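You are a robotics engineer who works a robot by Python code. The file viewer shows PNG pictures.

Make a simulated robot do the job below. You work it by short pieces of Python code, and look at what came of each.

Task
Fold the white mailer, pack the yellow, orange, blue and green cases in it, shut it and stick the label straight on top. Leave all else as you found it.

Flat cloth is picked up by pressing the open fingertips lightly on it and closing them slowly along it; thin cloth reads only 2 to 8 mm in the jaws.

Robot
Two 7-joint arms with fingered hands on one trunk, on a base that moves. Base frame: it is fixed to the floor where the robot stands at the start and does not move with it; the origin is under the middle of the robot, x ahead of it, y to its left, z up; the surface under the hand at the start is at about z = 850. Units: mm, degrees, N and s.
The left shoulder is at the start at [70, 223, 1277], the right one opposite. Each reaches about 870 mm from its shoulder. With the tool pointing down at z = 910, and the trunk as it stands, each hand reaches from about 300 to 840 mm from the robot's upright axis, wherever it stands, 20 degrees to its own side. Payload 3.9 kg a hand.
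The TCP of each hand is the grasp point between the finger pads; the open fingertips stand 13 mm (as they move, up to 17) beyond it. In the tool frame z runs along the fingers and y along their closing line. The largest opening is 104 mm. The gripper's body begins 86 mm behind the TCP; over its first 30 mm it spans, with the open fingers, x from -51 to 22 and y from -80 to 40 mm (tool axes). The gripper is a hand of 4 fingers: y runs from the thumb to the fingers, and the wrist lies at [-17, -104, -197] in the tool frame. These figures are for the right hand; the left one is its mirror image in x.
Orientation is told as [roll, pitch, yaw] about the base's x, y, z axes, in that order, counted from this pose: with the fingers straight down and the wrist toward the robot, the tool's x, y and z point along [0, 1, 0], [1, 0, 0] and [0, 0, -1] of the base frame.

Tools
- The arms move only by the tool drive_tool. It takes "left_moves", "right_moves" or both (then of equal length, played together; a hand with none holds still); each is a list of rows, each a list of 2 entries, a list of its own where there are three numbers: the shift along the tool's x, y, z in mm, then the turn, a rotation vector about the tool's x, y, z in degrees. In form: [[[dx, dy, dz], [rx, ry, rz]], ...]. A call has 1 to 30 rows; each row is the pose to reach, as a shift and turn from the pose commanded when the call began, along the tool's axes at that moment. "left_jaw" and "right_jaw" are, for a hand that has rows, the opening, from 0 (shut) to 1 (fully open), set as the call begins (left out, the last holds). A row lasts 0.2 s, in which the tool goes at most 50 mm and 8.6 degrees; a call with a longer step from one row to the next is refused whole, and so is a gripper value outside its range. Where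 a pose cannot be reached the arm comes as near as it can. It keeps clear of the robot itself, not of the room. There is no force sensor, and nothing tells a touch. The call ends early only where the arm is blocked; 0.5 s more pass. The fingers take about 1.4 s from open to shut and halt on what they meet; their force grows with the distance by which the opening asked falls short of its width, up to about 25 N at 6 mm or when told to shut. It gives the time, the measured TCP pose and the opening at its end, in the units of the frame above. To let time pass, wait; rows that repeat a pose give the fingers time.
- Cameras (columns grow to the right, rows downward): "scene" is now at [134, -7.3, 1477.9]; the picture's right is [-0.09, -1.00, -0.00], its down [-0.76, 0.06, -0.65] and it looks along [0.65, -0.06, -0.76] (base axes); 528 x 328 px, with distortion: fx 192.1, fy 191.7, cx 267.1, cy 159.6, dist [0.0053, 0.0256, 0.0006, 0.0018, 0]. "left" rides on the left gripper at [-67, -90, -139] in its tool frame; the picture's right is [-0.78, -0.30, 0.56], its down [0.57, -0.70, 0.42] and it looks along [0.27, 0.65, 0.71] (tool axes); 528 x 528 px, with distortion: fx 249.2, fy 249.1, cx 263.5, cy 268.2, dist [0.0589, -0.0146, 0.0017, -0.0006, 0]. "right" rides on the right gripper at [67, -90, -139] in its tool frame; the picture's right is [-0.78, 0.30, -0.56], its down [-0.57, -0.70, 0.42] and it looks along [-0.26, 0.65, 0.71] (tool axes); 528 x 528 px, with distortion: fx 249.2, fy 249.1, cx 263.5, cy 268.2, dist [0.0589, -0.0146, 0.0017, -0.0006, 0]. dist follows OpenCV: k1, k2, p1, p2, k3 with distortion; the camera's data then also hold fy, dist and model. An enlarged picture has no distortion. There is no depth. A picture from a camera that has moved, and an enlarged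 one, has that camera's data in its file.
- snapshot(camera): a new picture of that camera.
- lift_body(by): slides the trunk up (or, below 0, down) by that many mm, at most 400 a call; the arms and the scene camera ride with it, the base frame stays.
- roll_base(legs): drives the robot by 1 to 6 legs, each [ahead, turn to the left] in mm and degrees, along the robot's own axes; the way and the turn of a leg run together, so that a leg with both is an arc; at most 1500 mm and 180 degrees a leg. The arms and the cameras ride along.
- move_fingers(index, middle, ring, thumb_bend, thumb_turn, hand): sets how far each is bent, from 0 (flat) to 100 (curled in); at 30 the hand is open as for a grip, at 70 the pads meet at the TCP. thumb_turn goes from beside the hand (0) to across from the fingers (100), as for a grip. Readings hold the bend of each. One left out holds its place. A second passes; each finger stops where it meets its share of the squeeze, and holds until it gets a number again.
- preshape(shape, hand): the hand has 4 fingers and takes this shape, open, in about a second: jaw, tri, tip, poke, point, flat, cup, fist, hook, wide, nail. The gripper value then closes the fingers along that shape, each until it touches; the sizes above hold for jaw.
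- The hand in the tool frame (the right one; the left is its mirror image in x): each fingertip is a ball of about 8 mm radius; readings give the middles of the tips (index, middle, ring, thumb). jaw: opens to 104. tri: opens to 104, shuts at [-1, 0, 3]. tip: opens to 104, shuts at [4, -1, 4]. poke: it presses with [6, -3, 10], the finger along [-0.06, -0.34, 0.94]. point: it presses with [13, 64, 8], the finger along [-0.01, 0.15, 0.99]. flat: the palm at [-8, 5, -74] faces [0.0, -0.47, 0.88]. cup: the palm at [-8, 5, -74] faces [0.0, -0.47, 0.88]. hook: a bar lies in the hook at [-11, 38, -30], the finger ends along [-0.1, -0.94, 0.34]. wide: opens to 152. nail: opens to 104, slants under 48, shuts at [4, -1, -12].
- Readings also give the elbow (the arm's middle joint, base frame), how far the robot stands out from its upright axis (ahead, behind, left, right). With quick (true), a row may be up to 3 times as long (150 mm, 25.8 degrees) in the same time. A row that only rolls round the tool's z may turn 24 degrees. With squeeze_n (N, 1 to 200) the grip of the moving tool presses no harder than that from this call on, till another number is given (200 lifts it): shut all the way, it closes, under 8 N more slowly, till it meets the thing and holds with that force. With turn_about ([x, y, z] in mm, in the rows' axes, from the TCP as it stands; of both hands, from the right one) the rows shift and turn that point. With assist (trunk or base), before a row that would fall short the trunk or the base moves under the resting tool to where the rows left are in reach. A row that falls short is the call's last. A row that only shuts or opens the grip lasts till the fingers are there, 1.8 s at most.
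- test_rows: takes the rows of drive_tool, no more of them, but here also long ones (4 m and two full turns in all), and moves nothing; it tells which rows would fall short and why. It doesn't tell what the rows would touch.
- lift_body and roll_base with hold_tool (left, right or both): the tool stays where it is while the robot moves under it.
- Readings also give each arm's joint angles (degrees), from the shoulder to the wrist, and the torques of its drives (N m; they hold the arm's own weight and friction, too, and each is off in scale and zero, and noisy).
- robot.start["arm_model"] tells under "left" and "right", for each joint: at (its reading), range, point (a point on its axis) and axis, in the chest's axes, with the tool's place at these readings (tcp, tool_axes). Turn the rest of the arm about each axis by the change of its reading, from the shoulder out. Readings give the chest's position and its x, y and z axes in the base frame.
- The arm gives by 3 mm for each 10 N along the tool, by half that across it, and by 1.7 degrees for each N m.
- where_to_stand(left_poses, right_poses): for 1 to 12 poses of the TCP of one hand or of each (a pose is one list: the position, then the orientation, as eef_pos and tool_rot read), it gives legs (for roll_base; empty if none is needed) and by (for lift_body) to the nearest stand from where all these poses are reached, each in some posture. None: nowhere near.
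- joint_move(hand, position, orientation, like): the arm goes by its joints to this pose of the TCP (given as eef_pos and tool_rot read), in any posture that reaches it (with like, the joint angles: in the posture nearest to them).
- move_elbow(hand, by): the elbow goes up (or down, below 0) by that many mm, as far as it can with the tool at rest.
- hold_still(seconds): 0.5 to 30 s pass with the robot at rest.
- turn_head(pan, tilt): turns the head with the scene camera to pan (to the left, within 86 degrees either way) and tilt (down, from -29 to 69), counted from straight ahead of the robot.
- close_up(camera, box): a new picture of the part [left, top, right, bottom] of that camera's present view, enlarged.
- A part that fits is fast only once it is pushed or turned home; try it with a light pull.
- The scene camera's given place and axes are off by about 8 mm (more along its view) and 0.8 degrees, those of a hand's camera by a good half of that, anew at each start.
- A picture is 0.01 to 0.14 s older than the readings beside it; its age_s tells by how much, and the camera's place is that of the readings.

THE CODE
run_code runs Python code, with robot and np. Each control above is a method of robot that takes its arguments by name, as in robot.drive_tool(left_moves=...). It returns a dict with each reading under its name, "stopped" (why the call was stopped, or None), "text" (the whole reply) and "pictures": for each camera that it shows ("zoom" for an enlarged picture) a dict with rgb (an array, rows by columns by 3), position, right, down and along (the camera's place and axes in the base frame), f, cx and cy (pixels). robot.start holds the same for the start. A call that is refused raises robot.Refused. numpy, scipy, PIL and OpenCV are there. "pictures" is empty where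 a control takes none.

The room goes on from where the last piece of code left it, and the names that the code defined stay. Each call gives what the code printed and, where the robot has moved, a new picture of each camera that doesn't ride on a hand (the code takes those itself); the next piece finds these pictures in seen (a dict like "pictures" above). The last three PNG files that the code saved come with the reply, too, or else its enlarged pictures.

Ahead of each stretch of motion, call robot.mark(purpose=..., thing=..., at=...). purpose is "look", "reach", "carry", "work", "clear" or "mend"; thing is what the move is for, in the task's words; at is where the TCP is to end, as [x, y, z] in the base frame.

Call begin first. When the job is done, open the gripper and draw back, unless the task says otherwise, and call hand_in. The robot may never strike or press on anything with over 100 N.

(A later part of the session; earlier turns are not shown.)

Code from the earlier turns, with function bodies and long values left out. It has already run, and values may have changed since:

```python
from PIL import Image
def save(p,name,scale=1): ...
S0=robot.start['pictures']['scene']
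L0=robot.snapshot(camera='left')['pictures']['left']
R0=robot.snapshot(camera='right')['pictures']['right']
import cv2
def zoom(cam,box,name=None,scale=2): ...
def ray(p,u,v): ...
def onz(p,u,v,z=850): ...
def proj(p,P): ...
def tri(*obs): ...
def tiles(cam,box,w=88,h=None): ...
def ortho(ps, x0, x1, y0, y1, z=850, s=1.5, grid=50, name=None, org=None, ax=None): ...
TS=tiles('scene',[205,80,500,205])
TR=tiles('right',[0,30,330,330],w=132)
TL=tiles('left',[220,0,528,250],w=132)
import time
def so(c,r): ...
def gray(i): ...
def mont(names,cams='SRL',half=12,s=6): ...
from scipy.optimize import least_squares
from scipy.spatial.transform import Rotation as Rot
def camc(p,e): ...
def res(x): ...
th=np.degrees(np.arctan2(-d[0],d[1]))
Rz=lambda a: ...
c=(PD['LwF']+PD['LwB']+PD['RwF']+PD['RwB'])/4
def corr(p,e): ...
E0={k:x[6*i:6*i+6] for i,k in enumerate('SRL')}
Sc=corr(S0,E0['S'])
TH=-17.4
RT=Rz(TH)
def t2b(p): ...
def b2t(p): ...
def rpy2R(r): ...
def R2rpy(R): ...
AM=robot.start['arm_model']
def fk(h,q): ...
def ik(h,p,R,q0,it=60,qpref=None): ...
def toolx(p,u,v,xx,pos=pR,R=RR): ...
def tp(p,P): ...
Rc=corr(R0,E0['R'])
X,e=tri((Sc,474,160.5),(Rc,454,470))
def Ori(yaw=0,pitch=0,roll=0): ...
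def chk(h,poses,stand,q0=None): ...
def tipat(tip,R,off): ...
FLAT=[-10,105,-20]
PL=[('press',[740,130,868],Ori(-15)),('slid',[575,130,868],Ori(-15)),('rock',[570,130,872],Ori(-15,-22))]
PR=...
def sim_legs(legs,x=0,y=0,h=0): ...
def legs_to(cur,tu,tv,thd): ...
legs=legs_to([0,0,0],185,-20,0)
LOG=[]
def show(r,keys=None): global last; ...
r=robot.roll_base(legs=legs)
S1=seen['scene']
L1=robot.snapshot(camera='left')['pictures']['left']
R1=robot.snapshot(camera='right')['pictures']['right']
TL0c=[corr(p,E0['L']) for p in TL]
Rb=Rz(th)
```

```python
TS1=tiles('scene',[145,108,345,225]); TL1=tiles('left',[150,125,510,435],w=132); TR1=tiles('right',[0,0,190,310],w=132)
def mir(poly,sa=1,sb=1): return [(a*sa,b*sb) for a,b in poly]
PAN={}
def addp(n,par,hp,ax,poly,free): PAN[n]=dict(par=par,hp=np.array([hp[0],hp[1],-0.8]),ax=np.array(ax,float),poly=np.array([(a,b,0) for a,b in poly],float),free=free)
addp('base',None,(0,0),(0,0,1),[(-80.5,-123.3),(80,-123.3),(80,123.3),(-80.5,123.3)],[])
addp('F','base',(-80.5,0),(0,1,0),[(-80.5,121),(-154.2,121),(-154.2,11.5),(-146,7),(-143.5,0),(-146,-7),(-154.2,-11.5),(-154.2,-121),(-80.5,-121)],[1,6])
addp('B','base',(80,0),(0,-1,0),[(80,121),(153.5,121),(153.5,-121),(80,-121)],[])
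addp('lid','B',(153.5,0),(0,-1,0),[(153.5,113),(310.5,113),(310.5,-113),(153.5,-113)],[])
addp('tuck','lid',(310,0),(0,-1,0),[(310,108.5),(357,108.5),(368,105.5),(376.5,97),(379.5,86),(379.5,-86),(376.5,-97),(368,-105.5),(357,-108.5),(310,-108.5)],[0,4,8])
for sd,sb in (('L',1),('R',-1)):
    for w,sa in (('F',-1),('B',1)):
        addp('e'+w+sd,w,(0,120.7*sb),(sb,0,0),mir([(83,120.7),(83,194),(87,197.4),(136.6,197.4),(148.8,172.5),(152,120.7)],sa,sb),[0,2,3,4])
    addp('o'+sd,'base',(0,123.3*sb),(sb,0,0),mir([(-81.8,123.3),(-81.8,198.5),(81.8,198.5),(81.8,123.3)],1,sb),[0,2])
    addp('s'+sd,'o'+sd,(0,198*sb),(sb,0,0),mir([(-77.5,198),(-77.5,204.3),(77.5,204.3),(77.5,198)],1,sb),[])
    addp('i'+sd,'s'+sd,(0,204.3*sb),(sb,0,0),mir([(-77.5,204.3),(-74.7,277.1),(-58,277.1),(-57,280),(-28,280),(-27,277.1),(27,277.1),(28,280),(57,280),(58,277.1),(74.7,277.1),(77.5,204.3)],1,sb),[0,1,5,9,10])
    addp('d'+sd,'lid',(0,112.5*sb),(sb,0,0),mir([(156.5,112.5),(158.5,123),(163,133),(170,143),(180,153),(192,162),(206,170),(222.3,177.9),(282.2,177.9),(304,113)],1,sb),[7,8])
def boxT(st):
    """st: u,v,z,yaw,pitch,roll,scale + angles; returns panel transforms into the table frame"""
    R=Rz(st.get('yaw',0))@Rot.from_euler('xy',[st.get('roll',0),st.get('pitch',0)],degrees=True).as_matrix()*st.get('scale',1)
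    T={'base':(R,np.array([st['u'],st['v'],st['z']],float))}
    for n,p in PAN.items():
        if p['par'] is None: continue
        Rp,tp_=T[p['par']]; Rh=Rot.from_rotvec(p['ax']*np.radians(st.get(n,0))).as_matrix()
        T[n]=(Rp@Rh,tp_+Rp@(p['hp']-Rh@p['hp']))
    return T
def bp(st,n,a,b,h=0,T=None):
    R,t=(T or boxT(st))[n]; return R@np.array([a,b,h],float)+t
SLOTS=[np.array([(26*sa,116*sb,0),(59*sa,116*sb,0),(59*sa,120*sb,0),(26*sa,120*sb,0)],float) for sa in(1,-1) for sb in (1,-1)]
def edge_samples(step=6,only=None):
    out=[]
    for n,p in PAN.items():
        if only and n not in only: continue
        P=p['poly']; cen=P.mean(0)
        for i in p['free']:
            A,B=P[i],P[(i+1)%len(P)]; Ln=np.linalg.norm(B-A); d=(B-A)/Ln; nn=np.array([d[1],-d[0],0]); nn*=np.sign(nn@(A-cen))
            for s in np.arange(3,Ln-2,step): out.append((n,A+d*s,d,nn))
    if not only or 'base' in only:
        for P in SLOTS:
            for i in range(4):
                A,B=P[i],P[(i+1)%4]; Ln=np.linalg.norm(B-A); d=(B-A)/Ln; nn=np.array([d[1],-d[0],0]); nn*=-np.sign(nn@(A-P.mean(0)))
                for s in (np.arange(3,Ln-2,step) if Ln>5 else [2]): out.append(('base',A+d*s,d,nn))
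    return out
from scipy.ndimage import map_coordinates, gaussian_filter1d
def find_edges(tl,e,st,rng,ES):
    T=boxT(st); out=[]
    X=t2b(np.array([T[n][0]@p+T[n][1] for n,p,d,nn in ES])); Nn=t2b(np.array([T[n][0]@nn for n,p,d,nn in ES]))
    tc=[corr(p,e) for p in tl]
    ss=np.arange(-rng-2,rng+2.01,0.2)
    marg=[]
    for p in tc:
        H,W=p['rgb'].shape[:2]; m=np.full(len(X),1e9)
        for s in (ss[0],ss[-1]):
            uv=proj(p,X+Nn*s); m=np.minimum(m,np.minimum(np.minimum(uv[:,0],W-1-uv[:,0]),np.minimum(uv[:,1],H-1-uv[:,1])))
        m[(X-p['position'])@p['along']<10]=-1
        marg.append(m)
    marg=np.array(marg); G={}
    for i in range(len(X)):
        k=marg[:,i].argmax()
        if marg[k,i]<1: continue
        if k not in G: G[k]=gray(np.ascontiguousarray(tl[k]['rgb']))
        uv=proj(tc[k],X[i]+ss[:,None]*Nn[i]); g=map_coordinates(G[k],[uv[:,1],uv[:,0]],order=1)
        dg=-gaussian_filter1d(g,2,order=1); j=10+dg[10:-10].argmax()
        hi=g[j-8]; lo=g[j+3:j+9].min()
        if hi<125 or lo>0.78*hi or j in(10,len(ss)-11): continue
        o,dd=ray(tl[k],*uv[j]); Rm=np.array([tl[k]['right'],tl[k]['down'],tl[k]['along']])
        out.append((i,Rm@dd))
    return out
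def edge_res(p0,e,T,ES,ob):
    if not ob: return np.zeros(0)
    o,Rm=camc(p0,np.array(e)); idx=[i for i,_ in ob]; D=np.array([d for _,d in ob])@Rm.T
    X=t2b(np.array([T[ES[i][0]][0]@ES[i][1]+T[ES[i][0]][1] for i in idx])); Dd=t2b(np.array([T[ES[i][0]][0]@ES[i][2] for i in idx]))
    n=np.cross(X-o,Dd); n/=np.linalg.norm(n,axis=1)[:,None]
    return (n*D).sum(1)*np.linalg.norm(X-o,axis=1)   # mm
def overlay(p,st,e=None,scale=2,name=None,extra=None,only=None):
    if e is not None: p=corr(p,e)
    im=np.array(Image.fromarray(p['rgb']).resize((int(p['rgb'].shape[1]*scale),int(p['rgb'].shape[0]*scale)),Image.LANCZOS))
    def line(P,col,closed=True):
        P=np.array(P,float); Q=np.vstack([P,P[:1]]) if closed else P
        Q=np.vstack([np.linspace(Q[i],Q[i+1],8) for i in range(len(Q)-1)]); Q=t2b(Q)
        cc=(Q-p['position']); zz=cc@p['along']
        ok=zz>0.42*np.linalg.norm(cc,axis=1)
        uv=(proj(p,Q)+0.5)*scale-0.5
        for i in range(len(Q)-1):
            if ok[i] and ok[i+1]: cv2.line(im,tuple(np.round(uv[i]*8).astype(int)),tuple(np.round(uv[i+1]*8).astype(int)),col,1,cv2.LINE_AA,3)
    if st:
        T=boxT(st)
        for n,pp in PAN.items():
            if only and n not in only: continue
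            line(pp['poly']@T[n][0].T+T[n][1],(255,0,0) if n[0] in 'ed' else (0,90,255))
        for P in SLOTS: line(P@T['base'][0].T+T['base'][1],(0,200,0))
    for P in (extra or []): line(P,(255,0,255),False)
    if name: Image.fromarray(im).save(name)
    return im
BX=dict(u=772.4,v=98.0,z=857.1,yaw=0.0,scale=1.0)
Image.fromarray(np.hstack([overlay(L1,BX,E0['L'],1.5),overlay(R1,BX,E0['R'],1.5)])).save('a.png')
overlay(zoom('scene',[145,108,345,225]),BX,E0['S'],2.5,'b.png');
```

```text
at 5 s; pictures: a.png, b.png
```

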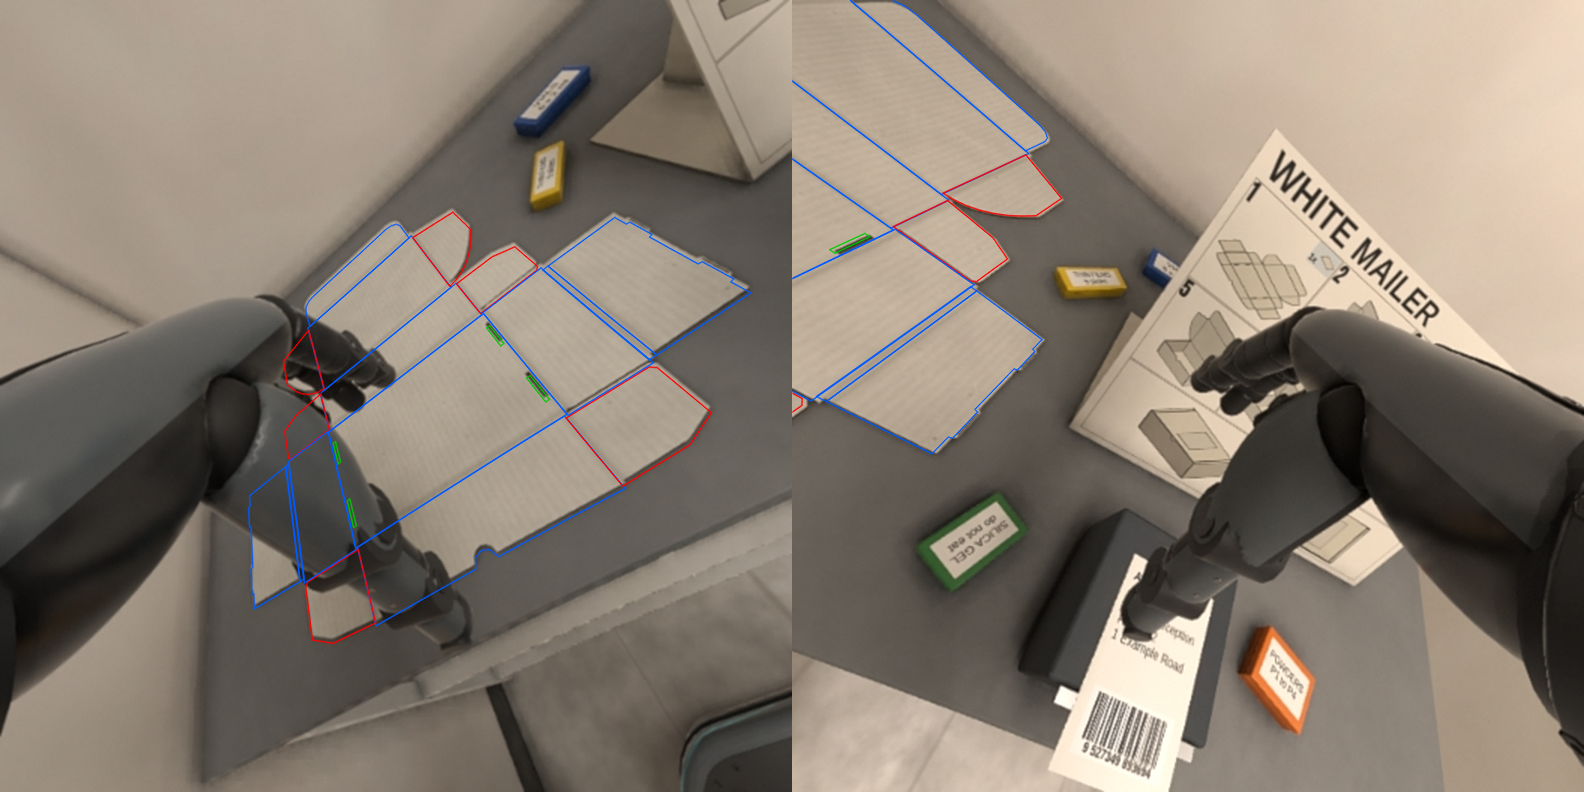

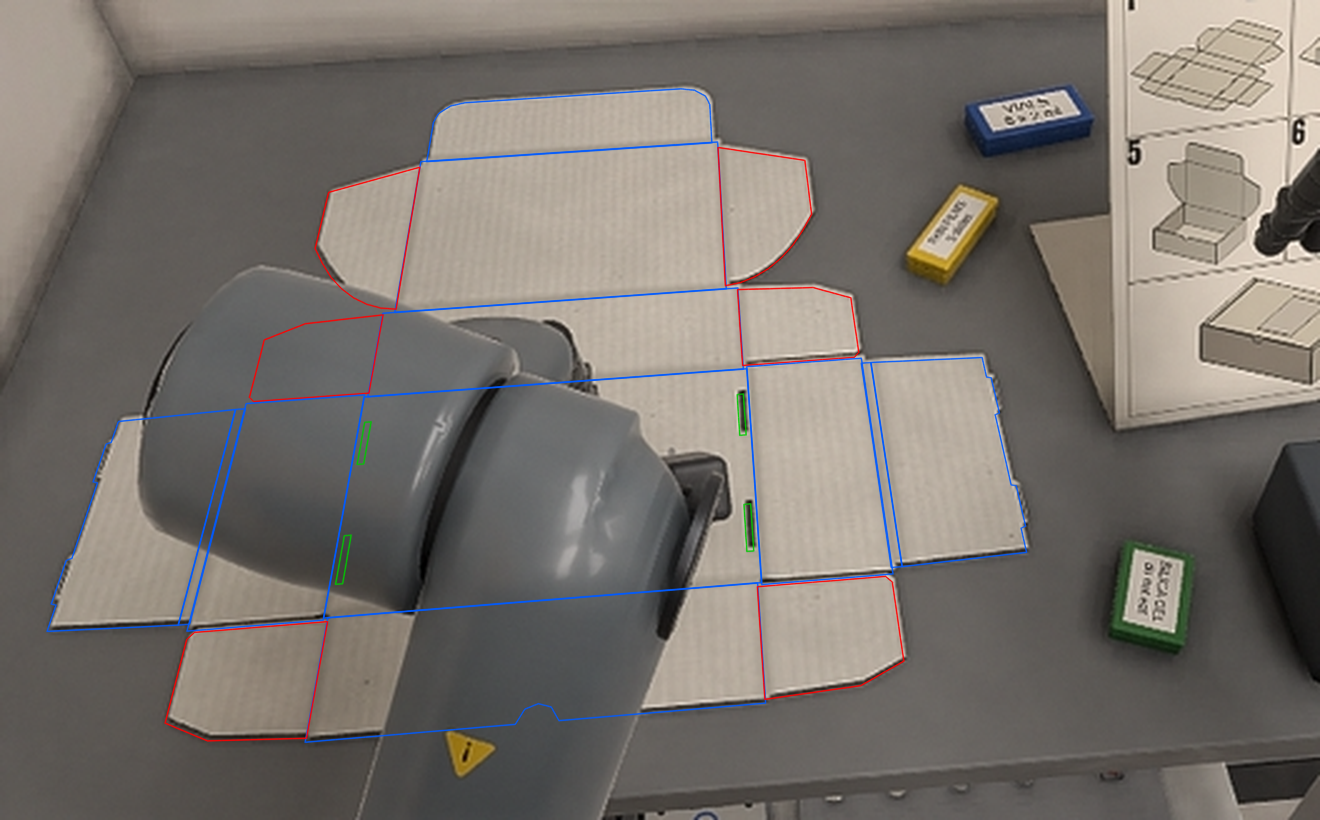

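```python
VIEWS=[dict(c='S',p=S0,t=TS,g=0),dict(c='R',p=R0,t=TR,g=0),dict(c='L',p=L0,t=TL,g=0),dict(c='S',p=S1,t=TS1,g=0),dict(c='R',p=R1,t=TR1,g=0),dict(c='L',p=L1,t=TL1,g=0)]
ES=edge_samples(6)
E={k:E0[k].copy() for k in 'SRL'}
GR=[dict(BX)]
def calib(rngs=(6,2.5,1.5),zprior=None):
    global E
    for v in VIEWS: v.setdefault('n',np.zeros(6))
    nG=len(GR)
    def unpack(x):
        Ee={k:x[6*i:6*i+6] for i,k in enumerate('SRL')}
        G=[dict(GR[g],u=x[20+3*g],v=x[21+3*g],yaw=x[22+3*g],z=x[18],scale=x[19]) for g in range(nG)]
        return Ee,G,x[20+3*nG:].reshape(-1,6)
    x=np.concatenate([E['S'],E['R'],E['L'],[GR[0]['z'],GR[0]['scale']]]+[[g['u'],g['v'],g['yaw']] for g in GR]+[v['n'] for v in VIEWS])
    for rng in rngs:
        Ee,G,Nn=unpack(x)
        for v,n in zip(VIEWS,Nn): v['ob']=find_edges(v['t'],Ee[v['c']]+n,G[v['g']],rng,ES)
        def f(x):
            Ee,G,Nn=unpack(x); r=[]; TT=[boxT(g) for g in G]
            for v,n in zip(VIEWS,Nn):
                q=edge_res(v['p'],Ee[v['c']]+n,TT[v['g']],ES,v['ob']); s=rng/5
                r.append(np.sign(q)*np.sqrt(np.log1p((q/s)**2))*s/0.9)
                r.append(n/[.7,.7,.7,.08,.08,.08])
            r+=[Ee['S']/[5,5,8,.5,.5,.5],Ee['R']/[3,3,4,.3,.3,.3],Ee['L']/[3,3,4,.3,.3,.3]]
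            if zprior: r.append([(x[18]-zprior[0])/zprior[1]])
            return np.concatenate(r)
        s=least_squares(f,x,x_scale='jac',max_nfev=25); x=s.x
    Ee,G,Nn=unpack(x); E=Ee
    for g in range(nG): GR[g].update(G[g])
    sd=np.sqrt(np.diag(np.linalg.inv(s.jac.T@s.jac)))
    for v,n in zip(VIEWS,Nn):
        v['n']=n; q=edge_res(v['p'],Ee[v['c']]+n,boxT(G[v['g']]),ES,v['ob']); print(v['c'],len(q),np.median(abs(q)).round(2),n.round(2))
    for i,k in enumerate('SRL'): print(k,E[k].round(2),sd[6*i:6*i+6].round(2))
    print([{k:round(float(a),3) for k,a in g.items()} for g in GR],sd[18:23].round(3))
np.set_printoptions(suppress=True,linewidth=160)
t=time.time(); calib(); print(time.time()-t)
```

```text
S 404 0.17 [-0.04 -0.11 -0.3   0.   -0.    0.  ]
R 394 0.11 [ 0.27  0.31  0.18 -0.04  0.01 -0.02]
L 372 0.1 [-0.46 -0.32 -0.13  0.06 -0.01 -0.04]
S 319 0.13 [ 0.1   0.07  0.18  0.   -0.02  0.01]
R 161 0.1 [-0.28 -0.26 -0.26  0.05 -0.01  0.02]
L 271 0.13 [ 0.53  0.33  0.29 -0.07  0.01  0.08]
S [  3.13  -1.89 -15.88   0.11  -0.74   0.6 ] [2.1  2.   2.5  0.06 0.12 0.13]
R [-0.36  0.79 -2.71  0.17 -0.04 -0.06] [1.86 1.92 2.5  0.11 0.1  0.12]
L [ 1.2   0.03  5.   -0.24 -0.09  0.49] [2.09 1.89 2.68 0.1  0.09 0.12]
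[{'u': 776.843, 'v': 98.912, 'z': 854.094, 'yaw': -0.075, 'scale': 1.012}] [2.972 0.004 3.028 2.579 0.153]
21.980369091033936
at 5 s; pictures: none, as the robot has not moved
```

```python
from scipy.interpolate import PchipInterpolator
from scipy.spatial.transform import Slerp
BX=dict(GR[0])
def cc(v): return [corr(p,E[v['c']]+v['n']) for p in v['t']]
def ortT(ps,u0,u1,v0,v1,z,s=2,grid=20,name=None): return ortho(ps,u0,u1,v0,v1,z=z,s=s,grid=grid,name=name,org=[0,0,0],ax=RT.T)
a=ortT(cc(VIEWS[2]),540,660,-100,300,852.3,3,10); b=ortT(cc(VIEWS[5]),540,660,-100,300,852.3,3,10); c_=ortT(cc(VIEWS[3]),540,660,-100,300,852.3,3,10)
Image.fromarray(np.vstack([a,b,c_])).save('a.png')
def meas(h,r=None):
    r=r or last; return b2t(r[h+'_eef_pos']),RT.T@rpy2R(r[h+'_tool_rot'])
CMD={h:meas(h) for h in ('left','right')}
def sync(*hs,w=1.0):
    for h in hs or ('left','right'):
        p,R=meas(h); p0,R0_=CMD[h]
        CMD[h]=(p0+w*(p-p0),Rot.from_rotvec(w*Rot.from_matrix(R@R0_.T).as_rotvec()).as_matrix()@R0_)
def curve(h,wps,step,rstep,start=None):
    W=[start or CMD[h]]+[(np.array(p,float),R) for p,R in wps]
    d=[max(np.linalg.norm(W[i+1][0]-W[i][0])/step,np.degrees(Rot.from_matrix(W[i+1][1]@W[i][1].T).magnitude())/rstep,1e-3) for i in range(len(W)-1)]
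    s=np.concatenate([[0],np.cumsum(d)])
    P=PchipInterpolator(s,np.array([w[0] for w in W])); S=Slerp(s,Rot.from_matrix([w[1] for w in W]))
    return s[-1],(lambda f:(P(min(f*s[-1],s[-1])),S(min(f*s[-1],s[-1])).as_matrix()))
def torows(h,poses):
    p0,R0_=CMD[h]
    return [[(R0_.T@(p-p0)).round(2).tolist(),np.degrees(Rot.from_matrix(R0_.T@R).as_rotvec()).round(3).tolist()] for p,R in poses]
def plan(left=None,right=None,step=35,rstep=6.5,n=None,ease=0.35):
    C={h:curve(h,w,step,rstep) for h,w in (('left',left),('right',right)) if w}
    n=n or max(1,int(np.ceil(max(c[0] for c in C.values())*(1+ease*0.5))))
    while True:
        f=np.arange(1,n+1)/n; f=(1-ease)*f+ease*(3*f**2-2*f**3)
        out={h:[c[1](x) for x in f] for h,c in C.items()}
        ok=True
        for h,ps in out.items():
            Q=[CMD[h]]+ps
            for i in range(n):
                if np.linalg.norm(Q[i+1][0]-Q[i][0])>48 or np.degrees(Rot.from_matrix(Q[i+1][1]@Q[i][1].T).magnitude())>8.3: ok=False
        if ok: return out
        n+=1
def run(pl,quiet=False,**kw):
    n=len(next(iter(pl.values()))); k=int(np.ceil(n/30)); sz=int(np.ceil(n/k))
    for i in range(0,n,sz):
        a={h+'_moves':torows(h,ps[i:i+sz]) for h,ps in pl.items()}
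        r=robot.drive_tool(**a,**(kw if i==0 else {}))
        for h,ps in pl.items(): CMD[h]=ps[i:i+sz][-1]
        if r['stopped'] or 'short' in r['text']:
            print('!!',r['text'][:600]); break
    if quiet:
        global last; last=r; LOG.append(r)
    else: show(r)
    for h in pl:
        p,R=meas(h); print(' dev',h,(p-CMD[h][0]).round(1),np.degrees(Rot.from_matrix(R@CMD[h][1].T).as_rotvec()).round(1))
    return r
def go(left=None,right=None,step=35,rstep=6.5,n=None,ease=0.35,**kw): return run(plan(left,right,step,rstep,n,ease),**kw)
def test(left=None,right=None):
    a={}
    n=max(len(w) for w in (left,right) if w)
    for h,w in (('left',left),('right',right)):
        if w: a[h+'_moves']=torows(h,[(np.array(p,float),R) for p,R in w]+[(np.array(w[-1][0],float),w[-1][1])]*(n-len(w)))
    r=robot.test_rows(**a); print(r['text'][:900])
def mark(purpose,thing,p): robot.mark(purpose=purpose,thing=thing,at=t2b(p).round().tolist())
def tips(h,r=None):
    r=r or last; p,R=meas(h,r); return p+np.array(r[h+'_fingertips'])@R.T
test(left=[([745,134,885],Ori()),([745,134,866],Ori()),([578,134,866],Ori()),([573,134,869],Ori(0,-24))])
FL=np.array([-10,105,-20.])
test(right=[(tipat([760,-130,960],Ori(60,-8),FL),Ori(60,-8)),(tipat([800,-100,868],Ori(88,-8),FL),Ori(88,-8)),(tipat([800,-25,868],Ori(88,-8),FL),Ori(88,-8)),(tipat([780,-25,950],Ori(90,-20),FL),Ori(90,-20)),(tipat([620,-25,970],Ori(95,-10),FL),Ori(95,-10))])
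```

```text
every row is in reach
left fingertips at the last pose, as now bent (base frame): [[636.0, -71.0, 890.0], [644.0, -49.0, 890.0], [650.0, -26.0, 893.0], [535.0, -27.0, 844.0]]
every row is in reach
right fingertips at the last pose, as now bent (base frame): [[555.0, -245.0, 939.0], [577.0, -249.0, 938.0], [601.0, -255.0, 942.0], [541.0, -362.0, 921.0]]
at 5 s; pictures: scene, a.png
```

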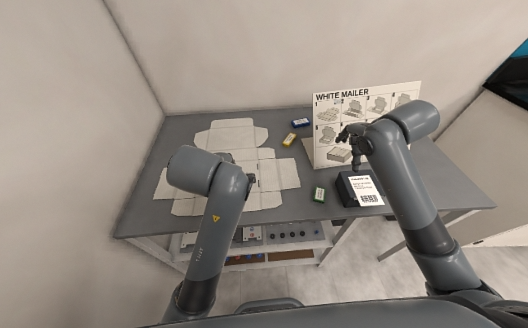

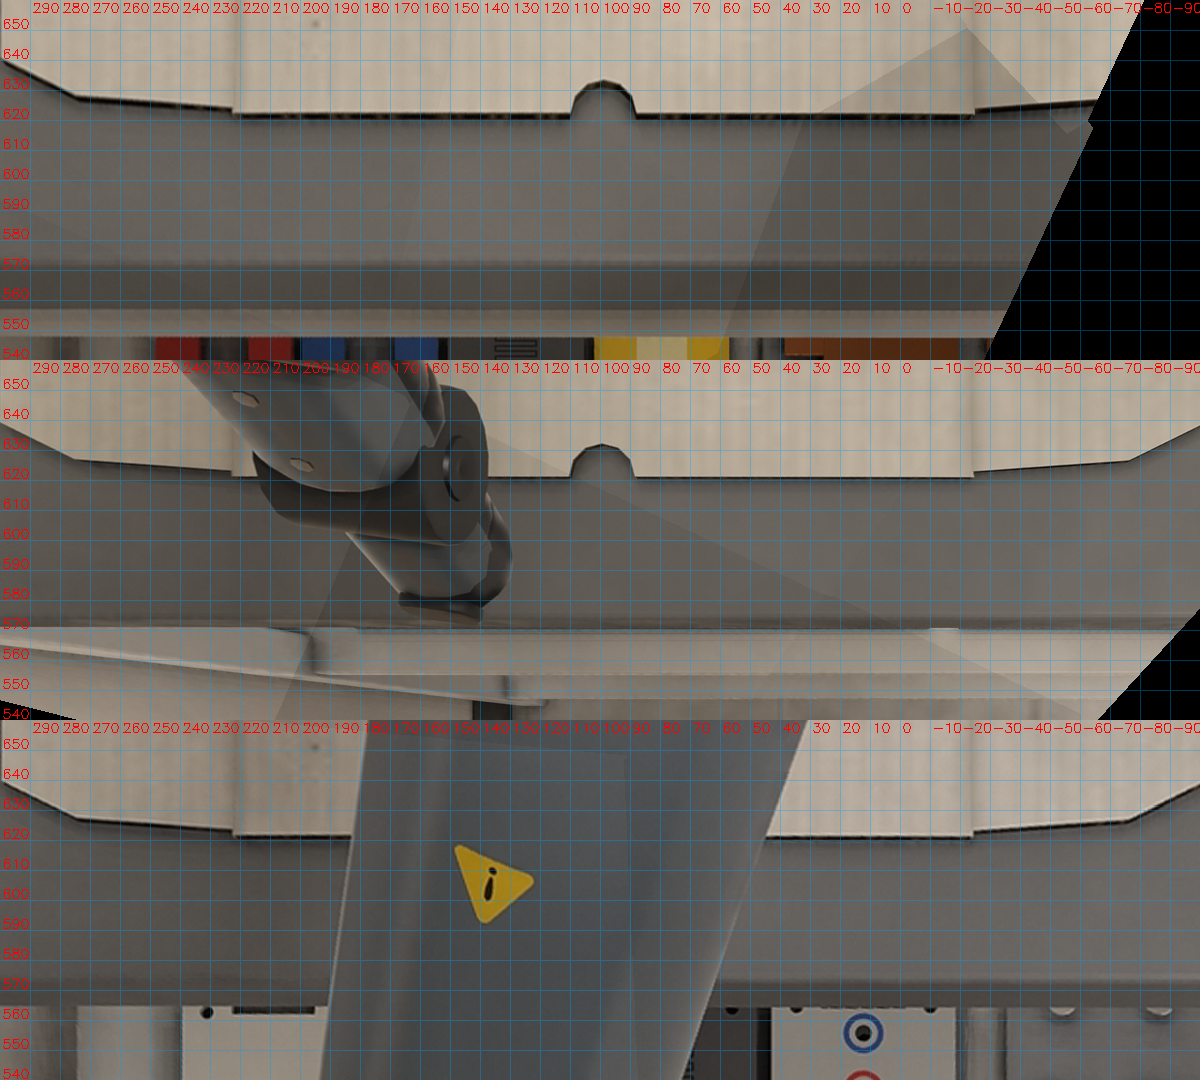

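```python
def cp(p,k): return corr(p,E[k])
X,e=tri((cp(L1,'L'),500,120.7),(cp(R1,'R'),186,285.3)); print('sheet BL',b2t(X).round(),e)
X,e=tri((cp(S1,'S'),313.3,93),(cp(R1,'R'),322.7,86),(cp(S0,'S'),381.5,78.5),(cp(R0,'R'),461,214.5)); print('sheet TL',b2t(X).round(),e)
X,e=tri((cp(R1,'R'),(1353-792)/1.5,585/1.5),(cp(S0,'S'),474,160.5),(cp(R0,'R'),454,470)); print('sheet BR',b2t(X).round(),e)
print('foot',b2t(onz(cp(L1,'L'),591/1.5,141/1.5,855)).round())
mark('reach','white mailer',[795,-200,900])
r=robot.preshape(shape='flat',hand='right'); show(r); print(r['right_fingertips'])
p=robot.snapshot(camera='right')['pictures']['right']; save(p,'a.png',1.5)
zoom('scene',[310,100,410,180],'b.png');
```

```text
sheet BL [ 785. -255.  851.] [1.6, 1.6]
sheet TL [ 932. -241. 1115.] [1.7, 0.6, 1.1, 1.1]
sheet BR [ 816. -668.  857.] [1.6, 1.4, 2.1]
foot [ 969. -236.  855.]
t=5.4 stopped=None
 left: p=[ 616.8   63.5 1041.6] rpy=[ 0.  -0.1 -0. ] w=103.6 jaw bend=[30.0, 30.0, 30.0, 30.0, 98.0] q=[   1   -4  -36  135  -24 -105   23] el=[288. 165. 989.]
 right: p=[ 685.9 -298.8 1051.3] rpy=[-0.   0.1  0.1] w=95.9 flat bend=[1.0, 4.0, 4.0, 34.0, 7.0] q=[  6  30  -3 134  23 -97  23] el=[ 317. -384. 1030.]
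 base=[187.7 -20.7] hd=0.4 chest z=1278.9
[[16.8, 95.6, -22.9], [-11.5, 100.6, -13.9], [-38.4, 92.4, -17.9], [49.7, 50.0, -44.2]]
at 5 s; pictures: scene, a.png, b.png
```

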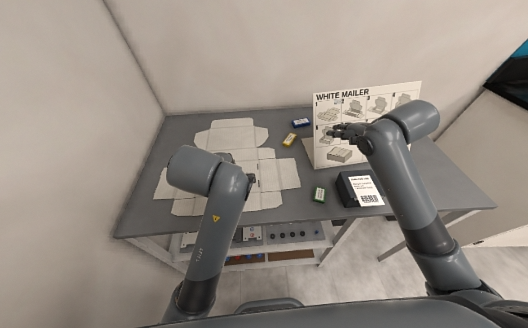

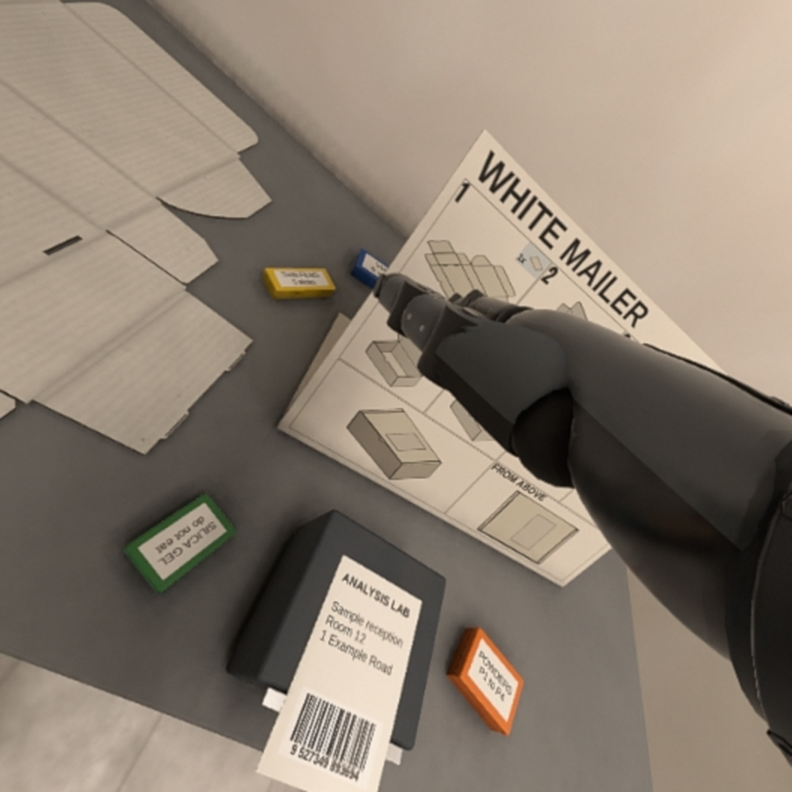

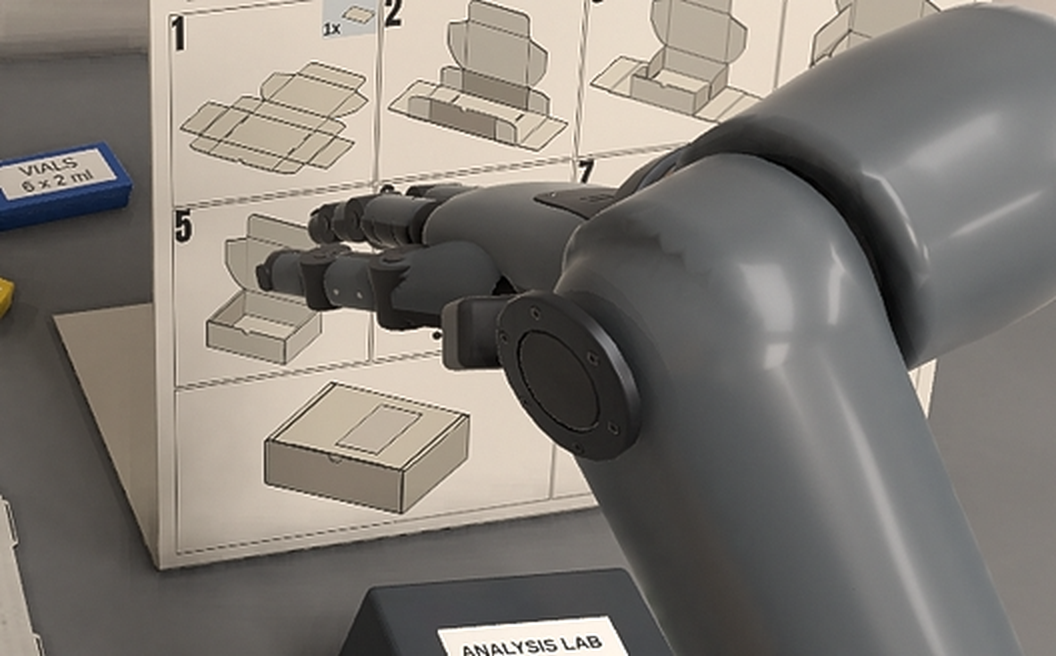

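```python
sync(w=0.6)
FL=np.array([-11.5,100.6,-13.9])
Rr=Ori(82,-8)
mark('reach','white mailer',[745,114,868])
r=go(left=[([700,100,975],Ori()),([744,114,886],Ori())],right=[(tipat([810,-75,930],Rr,FL),Rr)],left_jaw=0.57)
print(r['left_fingertips'],r['right_fingertips']); print(tips('left').round(1))
L2=robot.snapshot(camera='left')['pictures']['left']; R2=robot.snapshot(camera='right')['pictures']['right']
Image.fromarray(np.hstack([overlay(L2,BX,E['L'],1.5),overlay(R2,BX,E['R'],1.5)])).save('a.png')
```

```text
t=9.1 stopped=None
 left: p=[743.3 114.  886.3] rpy=[0. 0. 0.] w=59.6 jaw bend=[47.0, 47.0, 47.0, 47.0, 100.0] q=[  8  15 -28 105  -3 -74  34] el=[328. 260. 999.]
 right: p=[ 785.7 -171.4  902.7] rpy=[ 0.1 -8.  81.9] w=0.0 flat bend=[0.0, 0.0, 0.0, 70.0, 0.0] q=[ 30  28 -16  81  74 -81 -62] el=[ 434. -352. 1072.]
 base=[187.7 -20.7] hd=0.4 chest z=1276.6
 dev left [-0.7  0.   0.3] [0. 0. 0.]
 dev right [ 0.7 -1.2  0.5] [ 0.   0.1 -0.1]
[[-10.0, 36.7, 3.8], [10.9, 37.5, 4.7], [32.9, 37.9, 0.1], [-0.5, -37.8, 3.0]] [[17.4, 96.3, -23.4], [-11.4, 105.0, -18.8], [-38.9, 97.2, -23.5], [41.1, 56.0, -47.6]]
[[780.  104.  882.5]
 [780.8 124.9 881.6]
 [781.2 146.9 886.2]
 [705.5 113.5 883.3]]
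at 9 s; pictures: scene, a.png
```

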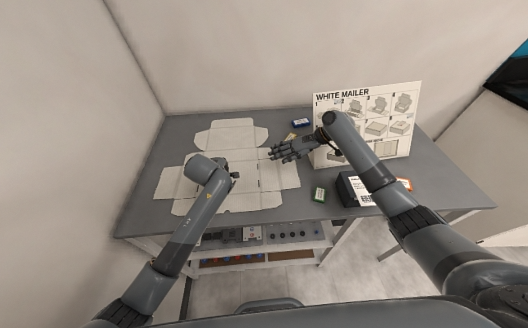

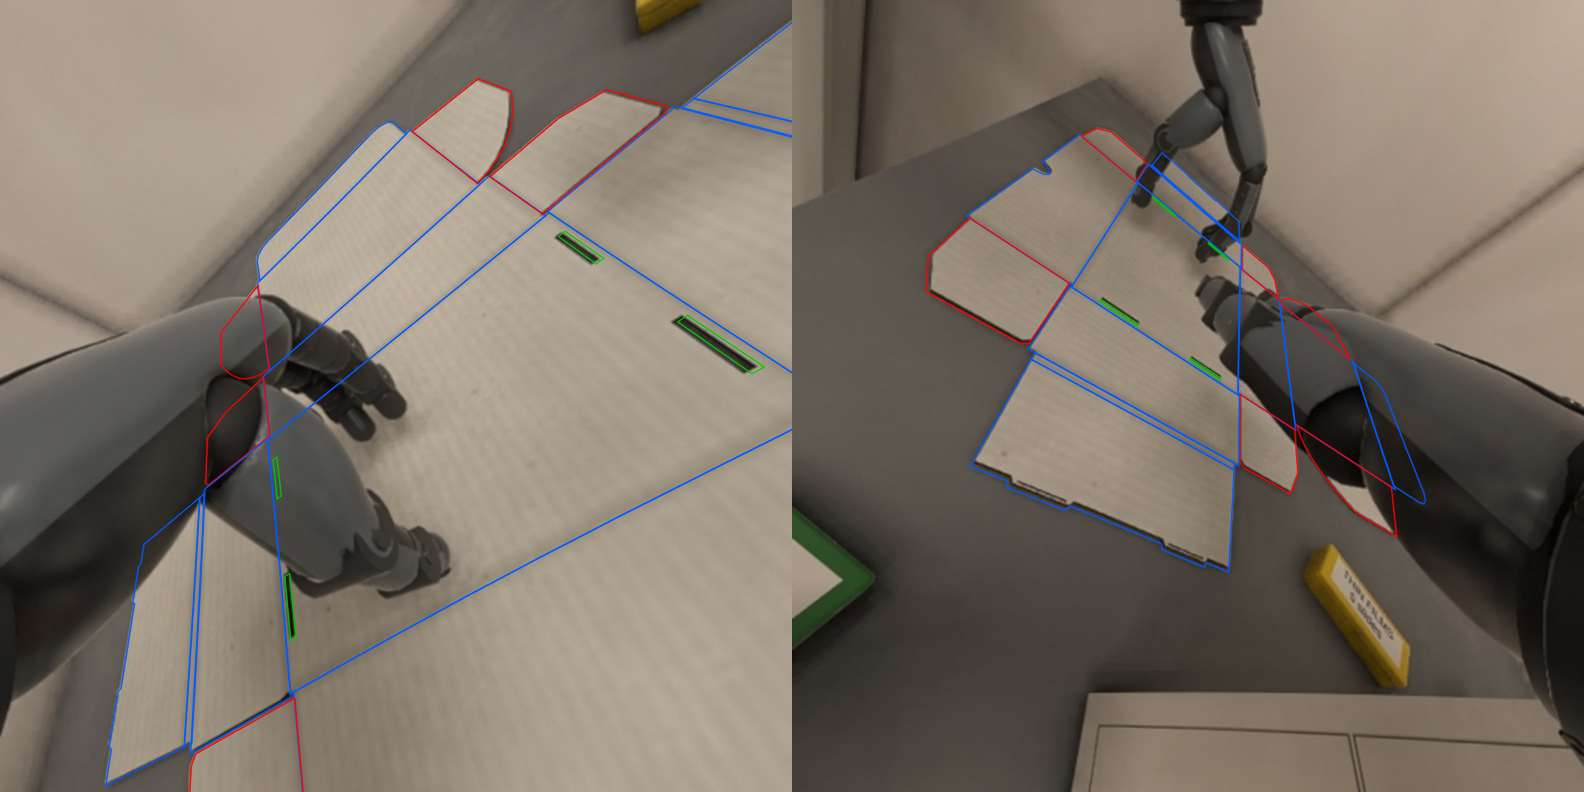

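```python
TL2=tiles('left',[60,45,528,528],w=176); TR2=tiles('right',[80,75,420,390],w=132); S2=seen['scene']; TS2=tiles('scene',[145,108,310,220])
VIEWS+=[dict(c='L',p=L2,t=TL2,g=0),dict(c='R',p=R2,t=TR2,g=0),dict(c='S',p=S2,t=TS2,g=0)]
calib((4,2,1.2))
zoom('right',[210,0,340,190],'a.png',1.6); zoom('scene',[255,100,375,190],'b.png');
```

```text
S 391 0.12 [-0.1   0.04 -0.36  0.01 -0.    0.  ]
R 394 0.1 [ 0.29  0.17  0.11 -0.05 -0.02  0.  ]
L 372 0.13 [-0.72 -0.35  0.07  0.02 -0.02 -0.06]
S 317 0.13 [ 0.11  0.    0.18  0.   -0.01  0.01]
R 161 0.1 [-0.24 -0.42 -0.21  0.04 -0.01  0.03]
L 271 0.11 [ 0.19  0.19  0.73 -0.09  0.01  0.07]
L 179 0.11 [ 0.55  0.26 -0.7   0.04 -0.01  0.02]
R 267 0.07 [-0.13  0.28 -0.04  0.03  0.02 -0.05]
S 325 0.13 [ 0.03 -0.07  0.04 -0.   -0.01 -0.  ]
S [  2.29  -1.25 -18.21   0.11  -0.85   0.49] [1.24 1.7  2.06 0.05 0.09 0.1 ]
R [-1.52  0.46 -4.36  0.29 -0.07 -0.19] [1.5  1.14 1.61 0.08 0.08 0.09]
L [ 0.4   1.85  3.24 -0.3  -0.18  0.39] [1.42 1.4  1.69 0.08 0.07 0.09]
[{'u': 775.308, 'v': 101.295, 'z': 854.589, 'yaw': 0.081, 'scale': 1.013}] [2.283 0.002 0.924 0.968 0.11 ]
at 9 s; pictures: a.png, b.png
```

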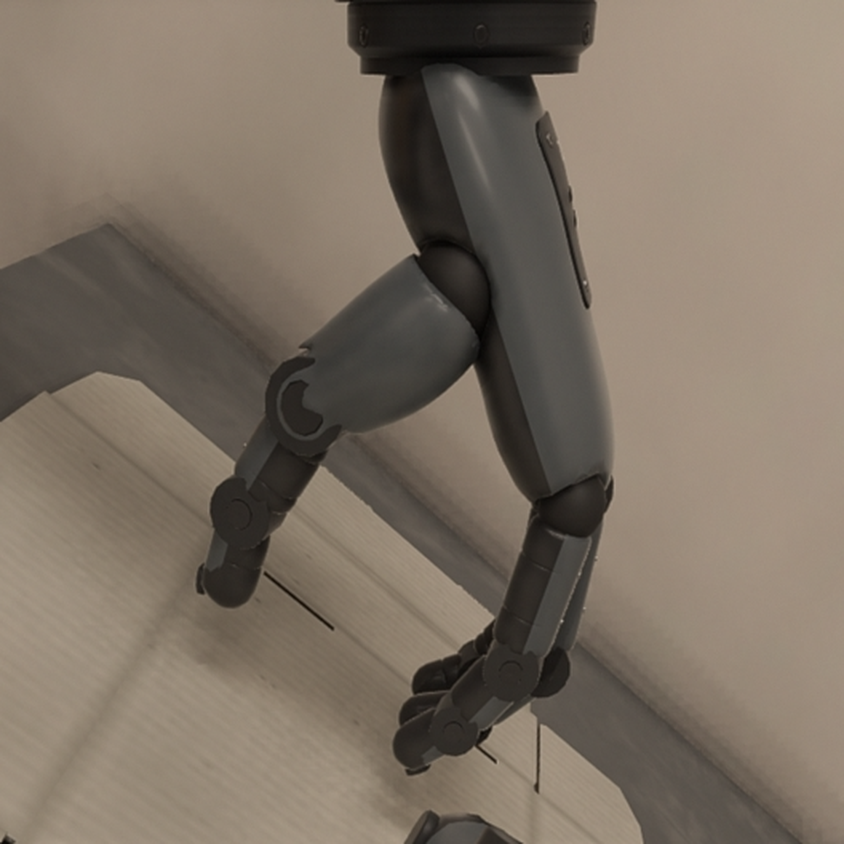

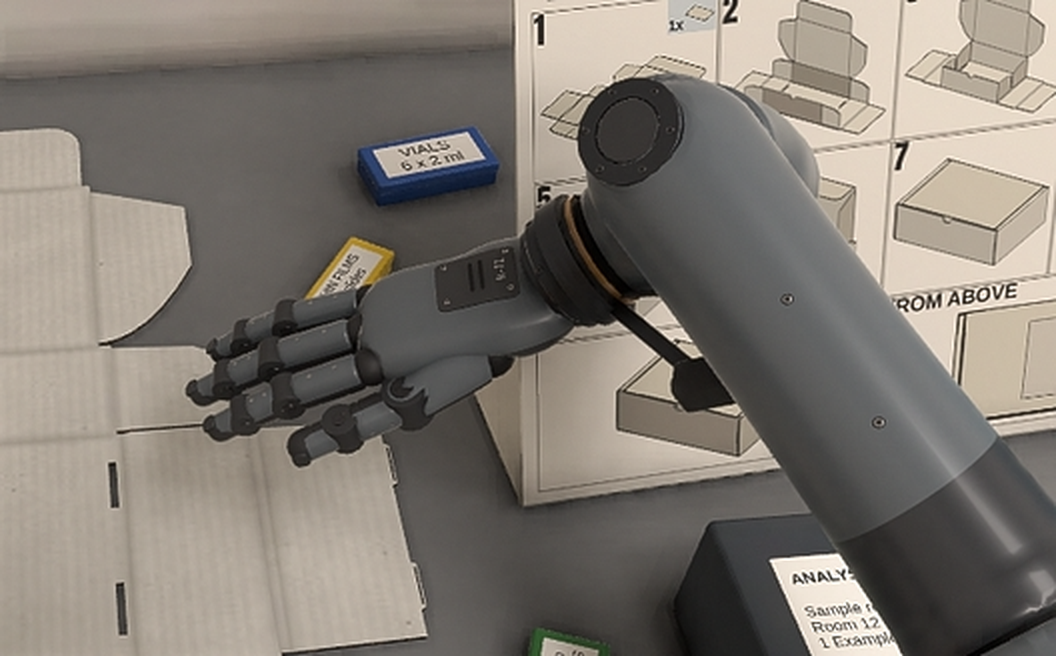

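```python
BX=dict(GR[0])
tq0=np.array(last['left_joint torques'])
r=go(left=[([743,114,864.5],Ori(0,-1))],step=8)
print(r['left_fingertips'],r['left_bend'],np.array(r['left_joint torques'])-tq0); print(tips('left').round(1))
```

```text
t=10.4 stopped=None
 left: p=[742.4 114.3 866.4] rpy=[-0.1 -0.9  0.1] w=59.3 jaw bend=[47.0, 47.0, 47.0, 47.0, 100.0] q=[  7  15 -29 103  -5 -70  35] el=[ 316.  263. 1001.]
 right: p=[ 785.6 -171.3  902.6] rpy=[ 0.1 -8.  81.8] w=0.0 flat bend=[0.0, 0.0, 0.0, 70.0, 0.0] q=[ 30  28 -16  81  74 -81 -62] el=[ 435. -356. 1070.]
 base=[187.7 -20.7] hd=0.4 chest z=1276.7
 dev left [-0.6  0.3  1.9] [-0.1  0.1  0.1]
[[-10.0, 36.7, 3.8], [10.9, 37.5, 4.7], [32.9, 37.9, 0.1], [0.2, -36.7, 2.8]] [47.0, 47.0, 47.0, 47.0, 100.0] [-2.08 -0.17 -0.71 -1.92  0.59 -0.55 -0.09]
[[779.2 104.4 863.2]
 [779.9 125.3 862.3]
 [780.2 147.3 866.8]
 [705.7 114.5 863. ]]
at 10 s; pictures: scene
```

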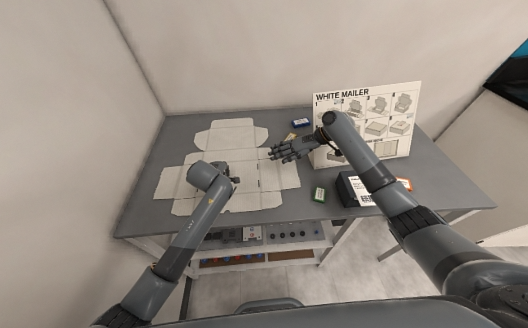

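```python
def views(st=None,sbox=[130,100,360,250],extra=None,only=None,hs=1.5):
    global Lp,Rp,Sp
    Lp=robot.snapshot(camera='left')['pictures']['left']; Rp=robot.snapshot(camera='right')['pictures']['right']
    Sp=zoom('scene',sbox)
    Image.fromarray(np.hstack([overlay(Lp,st,E['L'],hs,extra=extra,only=only),overlay(Rp,st,E['R'],hs,extra=extra,only=only)])).save('a.png')
    overlay(Sp,st,E['S'],2.5,'b.png',extra=extra,only=only)
mark('work','white mailer',[579,147,865])
r=go(left=[([579,147,864.3],Ori(0,-1))],step=20,ease=0.7)
print(r['left_fingertips']); print(tips('left').round(1))
BX.update(u=BX['u']-164,v=BX['v']+33)
views(BX)
```

```text
!! time: 12.7
left_eef_pos: [643.1, -60.3, 865.6]
left_tool_rot: [-0.2, -1.0, -17.2]
left_gripper_width: 61.1
left_shape: jaw
left_bend: [47.0, 47.0, 47.0, 46.0, 99.0]
left_fingertips: [[-10.0, 36.7, 3.8], [11.1, 38.3, 4.0], [32.9, 37.9, 0.1], [0.0, -38.8, 3.6]]
left_joint angles: [-13.3, 20.6, -31.9, 123.0, -11.1, -69.0, 36.4]
left_joint torques: [3.02, 0.79, 1.97, 8.27, -1.04, 0.62, 0.02]
left_elbow: [284.8, 215.3, 1002.8]
right_eef_pos: [700.6, -398.3, 902.1]
right_tool_rot: [0.2, -8.0, 64.3]
right_gripper_width: 0.0
right_shape: flat
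right_bend: [0.0, 0.0, 0.0, 70.0, 0.0]
right_fingertips: [[
t=12.7 stopped=stopped in row 10 (left hand): the arm was blocked; the commanded pose is now the measured one
 left: p=[631.7 134.8 865.6] rpy=[-0.2 -1.   0.2] w=61.1 jaw bend=[47.0, 47.0, 47.0, 46.0, 99.0] q=[-13  21 -32 123 -11 -69  36] el=[ 207.  291. 1003.]
 right: p=[ 787.6 -170.6  902.1] rpy=[ 0.2 -8.  81.7] w=0.0 flat bend=[0.0, 0.0, 0.0, 70.0, 0.0] q=[ 30  28 -16  81  74 -81 -62] el=[ 433. -355. 1070.]
 base=[187.7 -20.7] hd=0.4 chest z=1277.8
 dev left [ 52.7 -12.2   1.3] [-0.2 -0.   0.2]
[[-10.0, 36.7, 3.8], [11.1, 38.3, 4.0], [32.9, 37.9, 0.1], [0.0, -38.8, 3.6]]
[[668.5 124.9 862.5]
 [670.  146.  862.2]
 [669.5 167.8 866. ]
 [593.  134.6 861.3]]
at 13 s; pictures: scene, a.png, b.png
```

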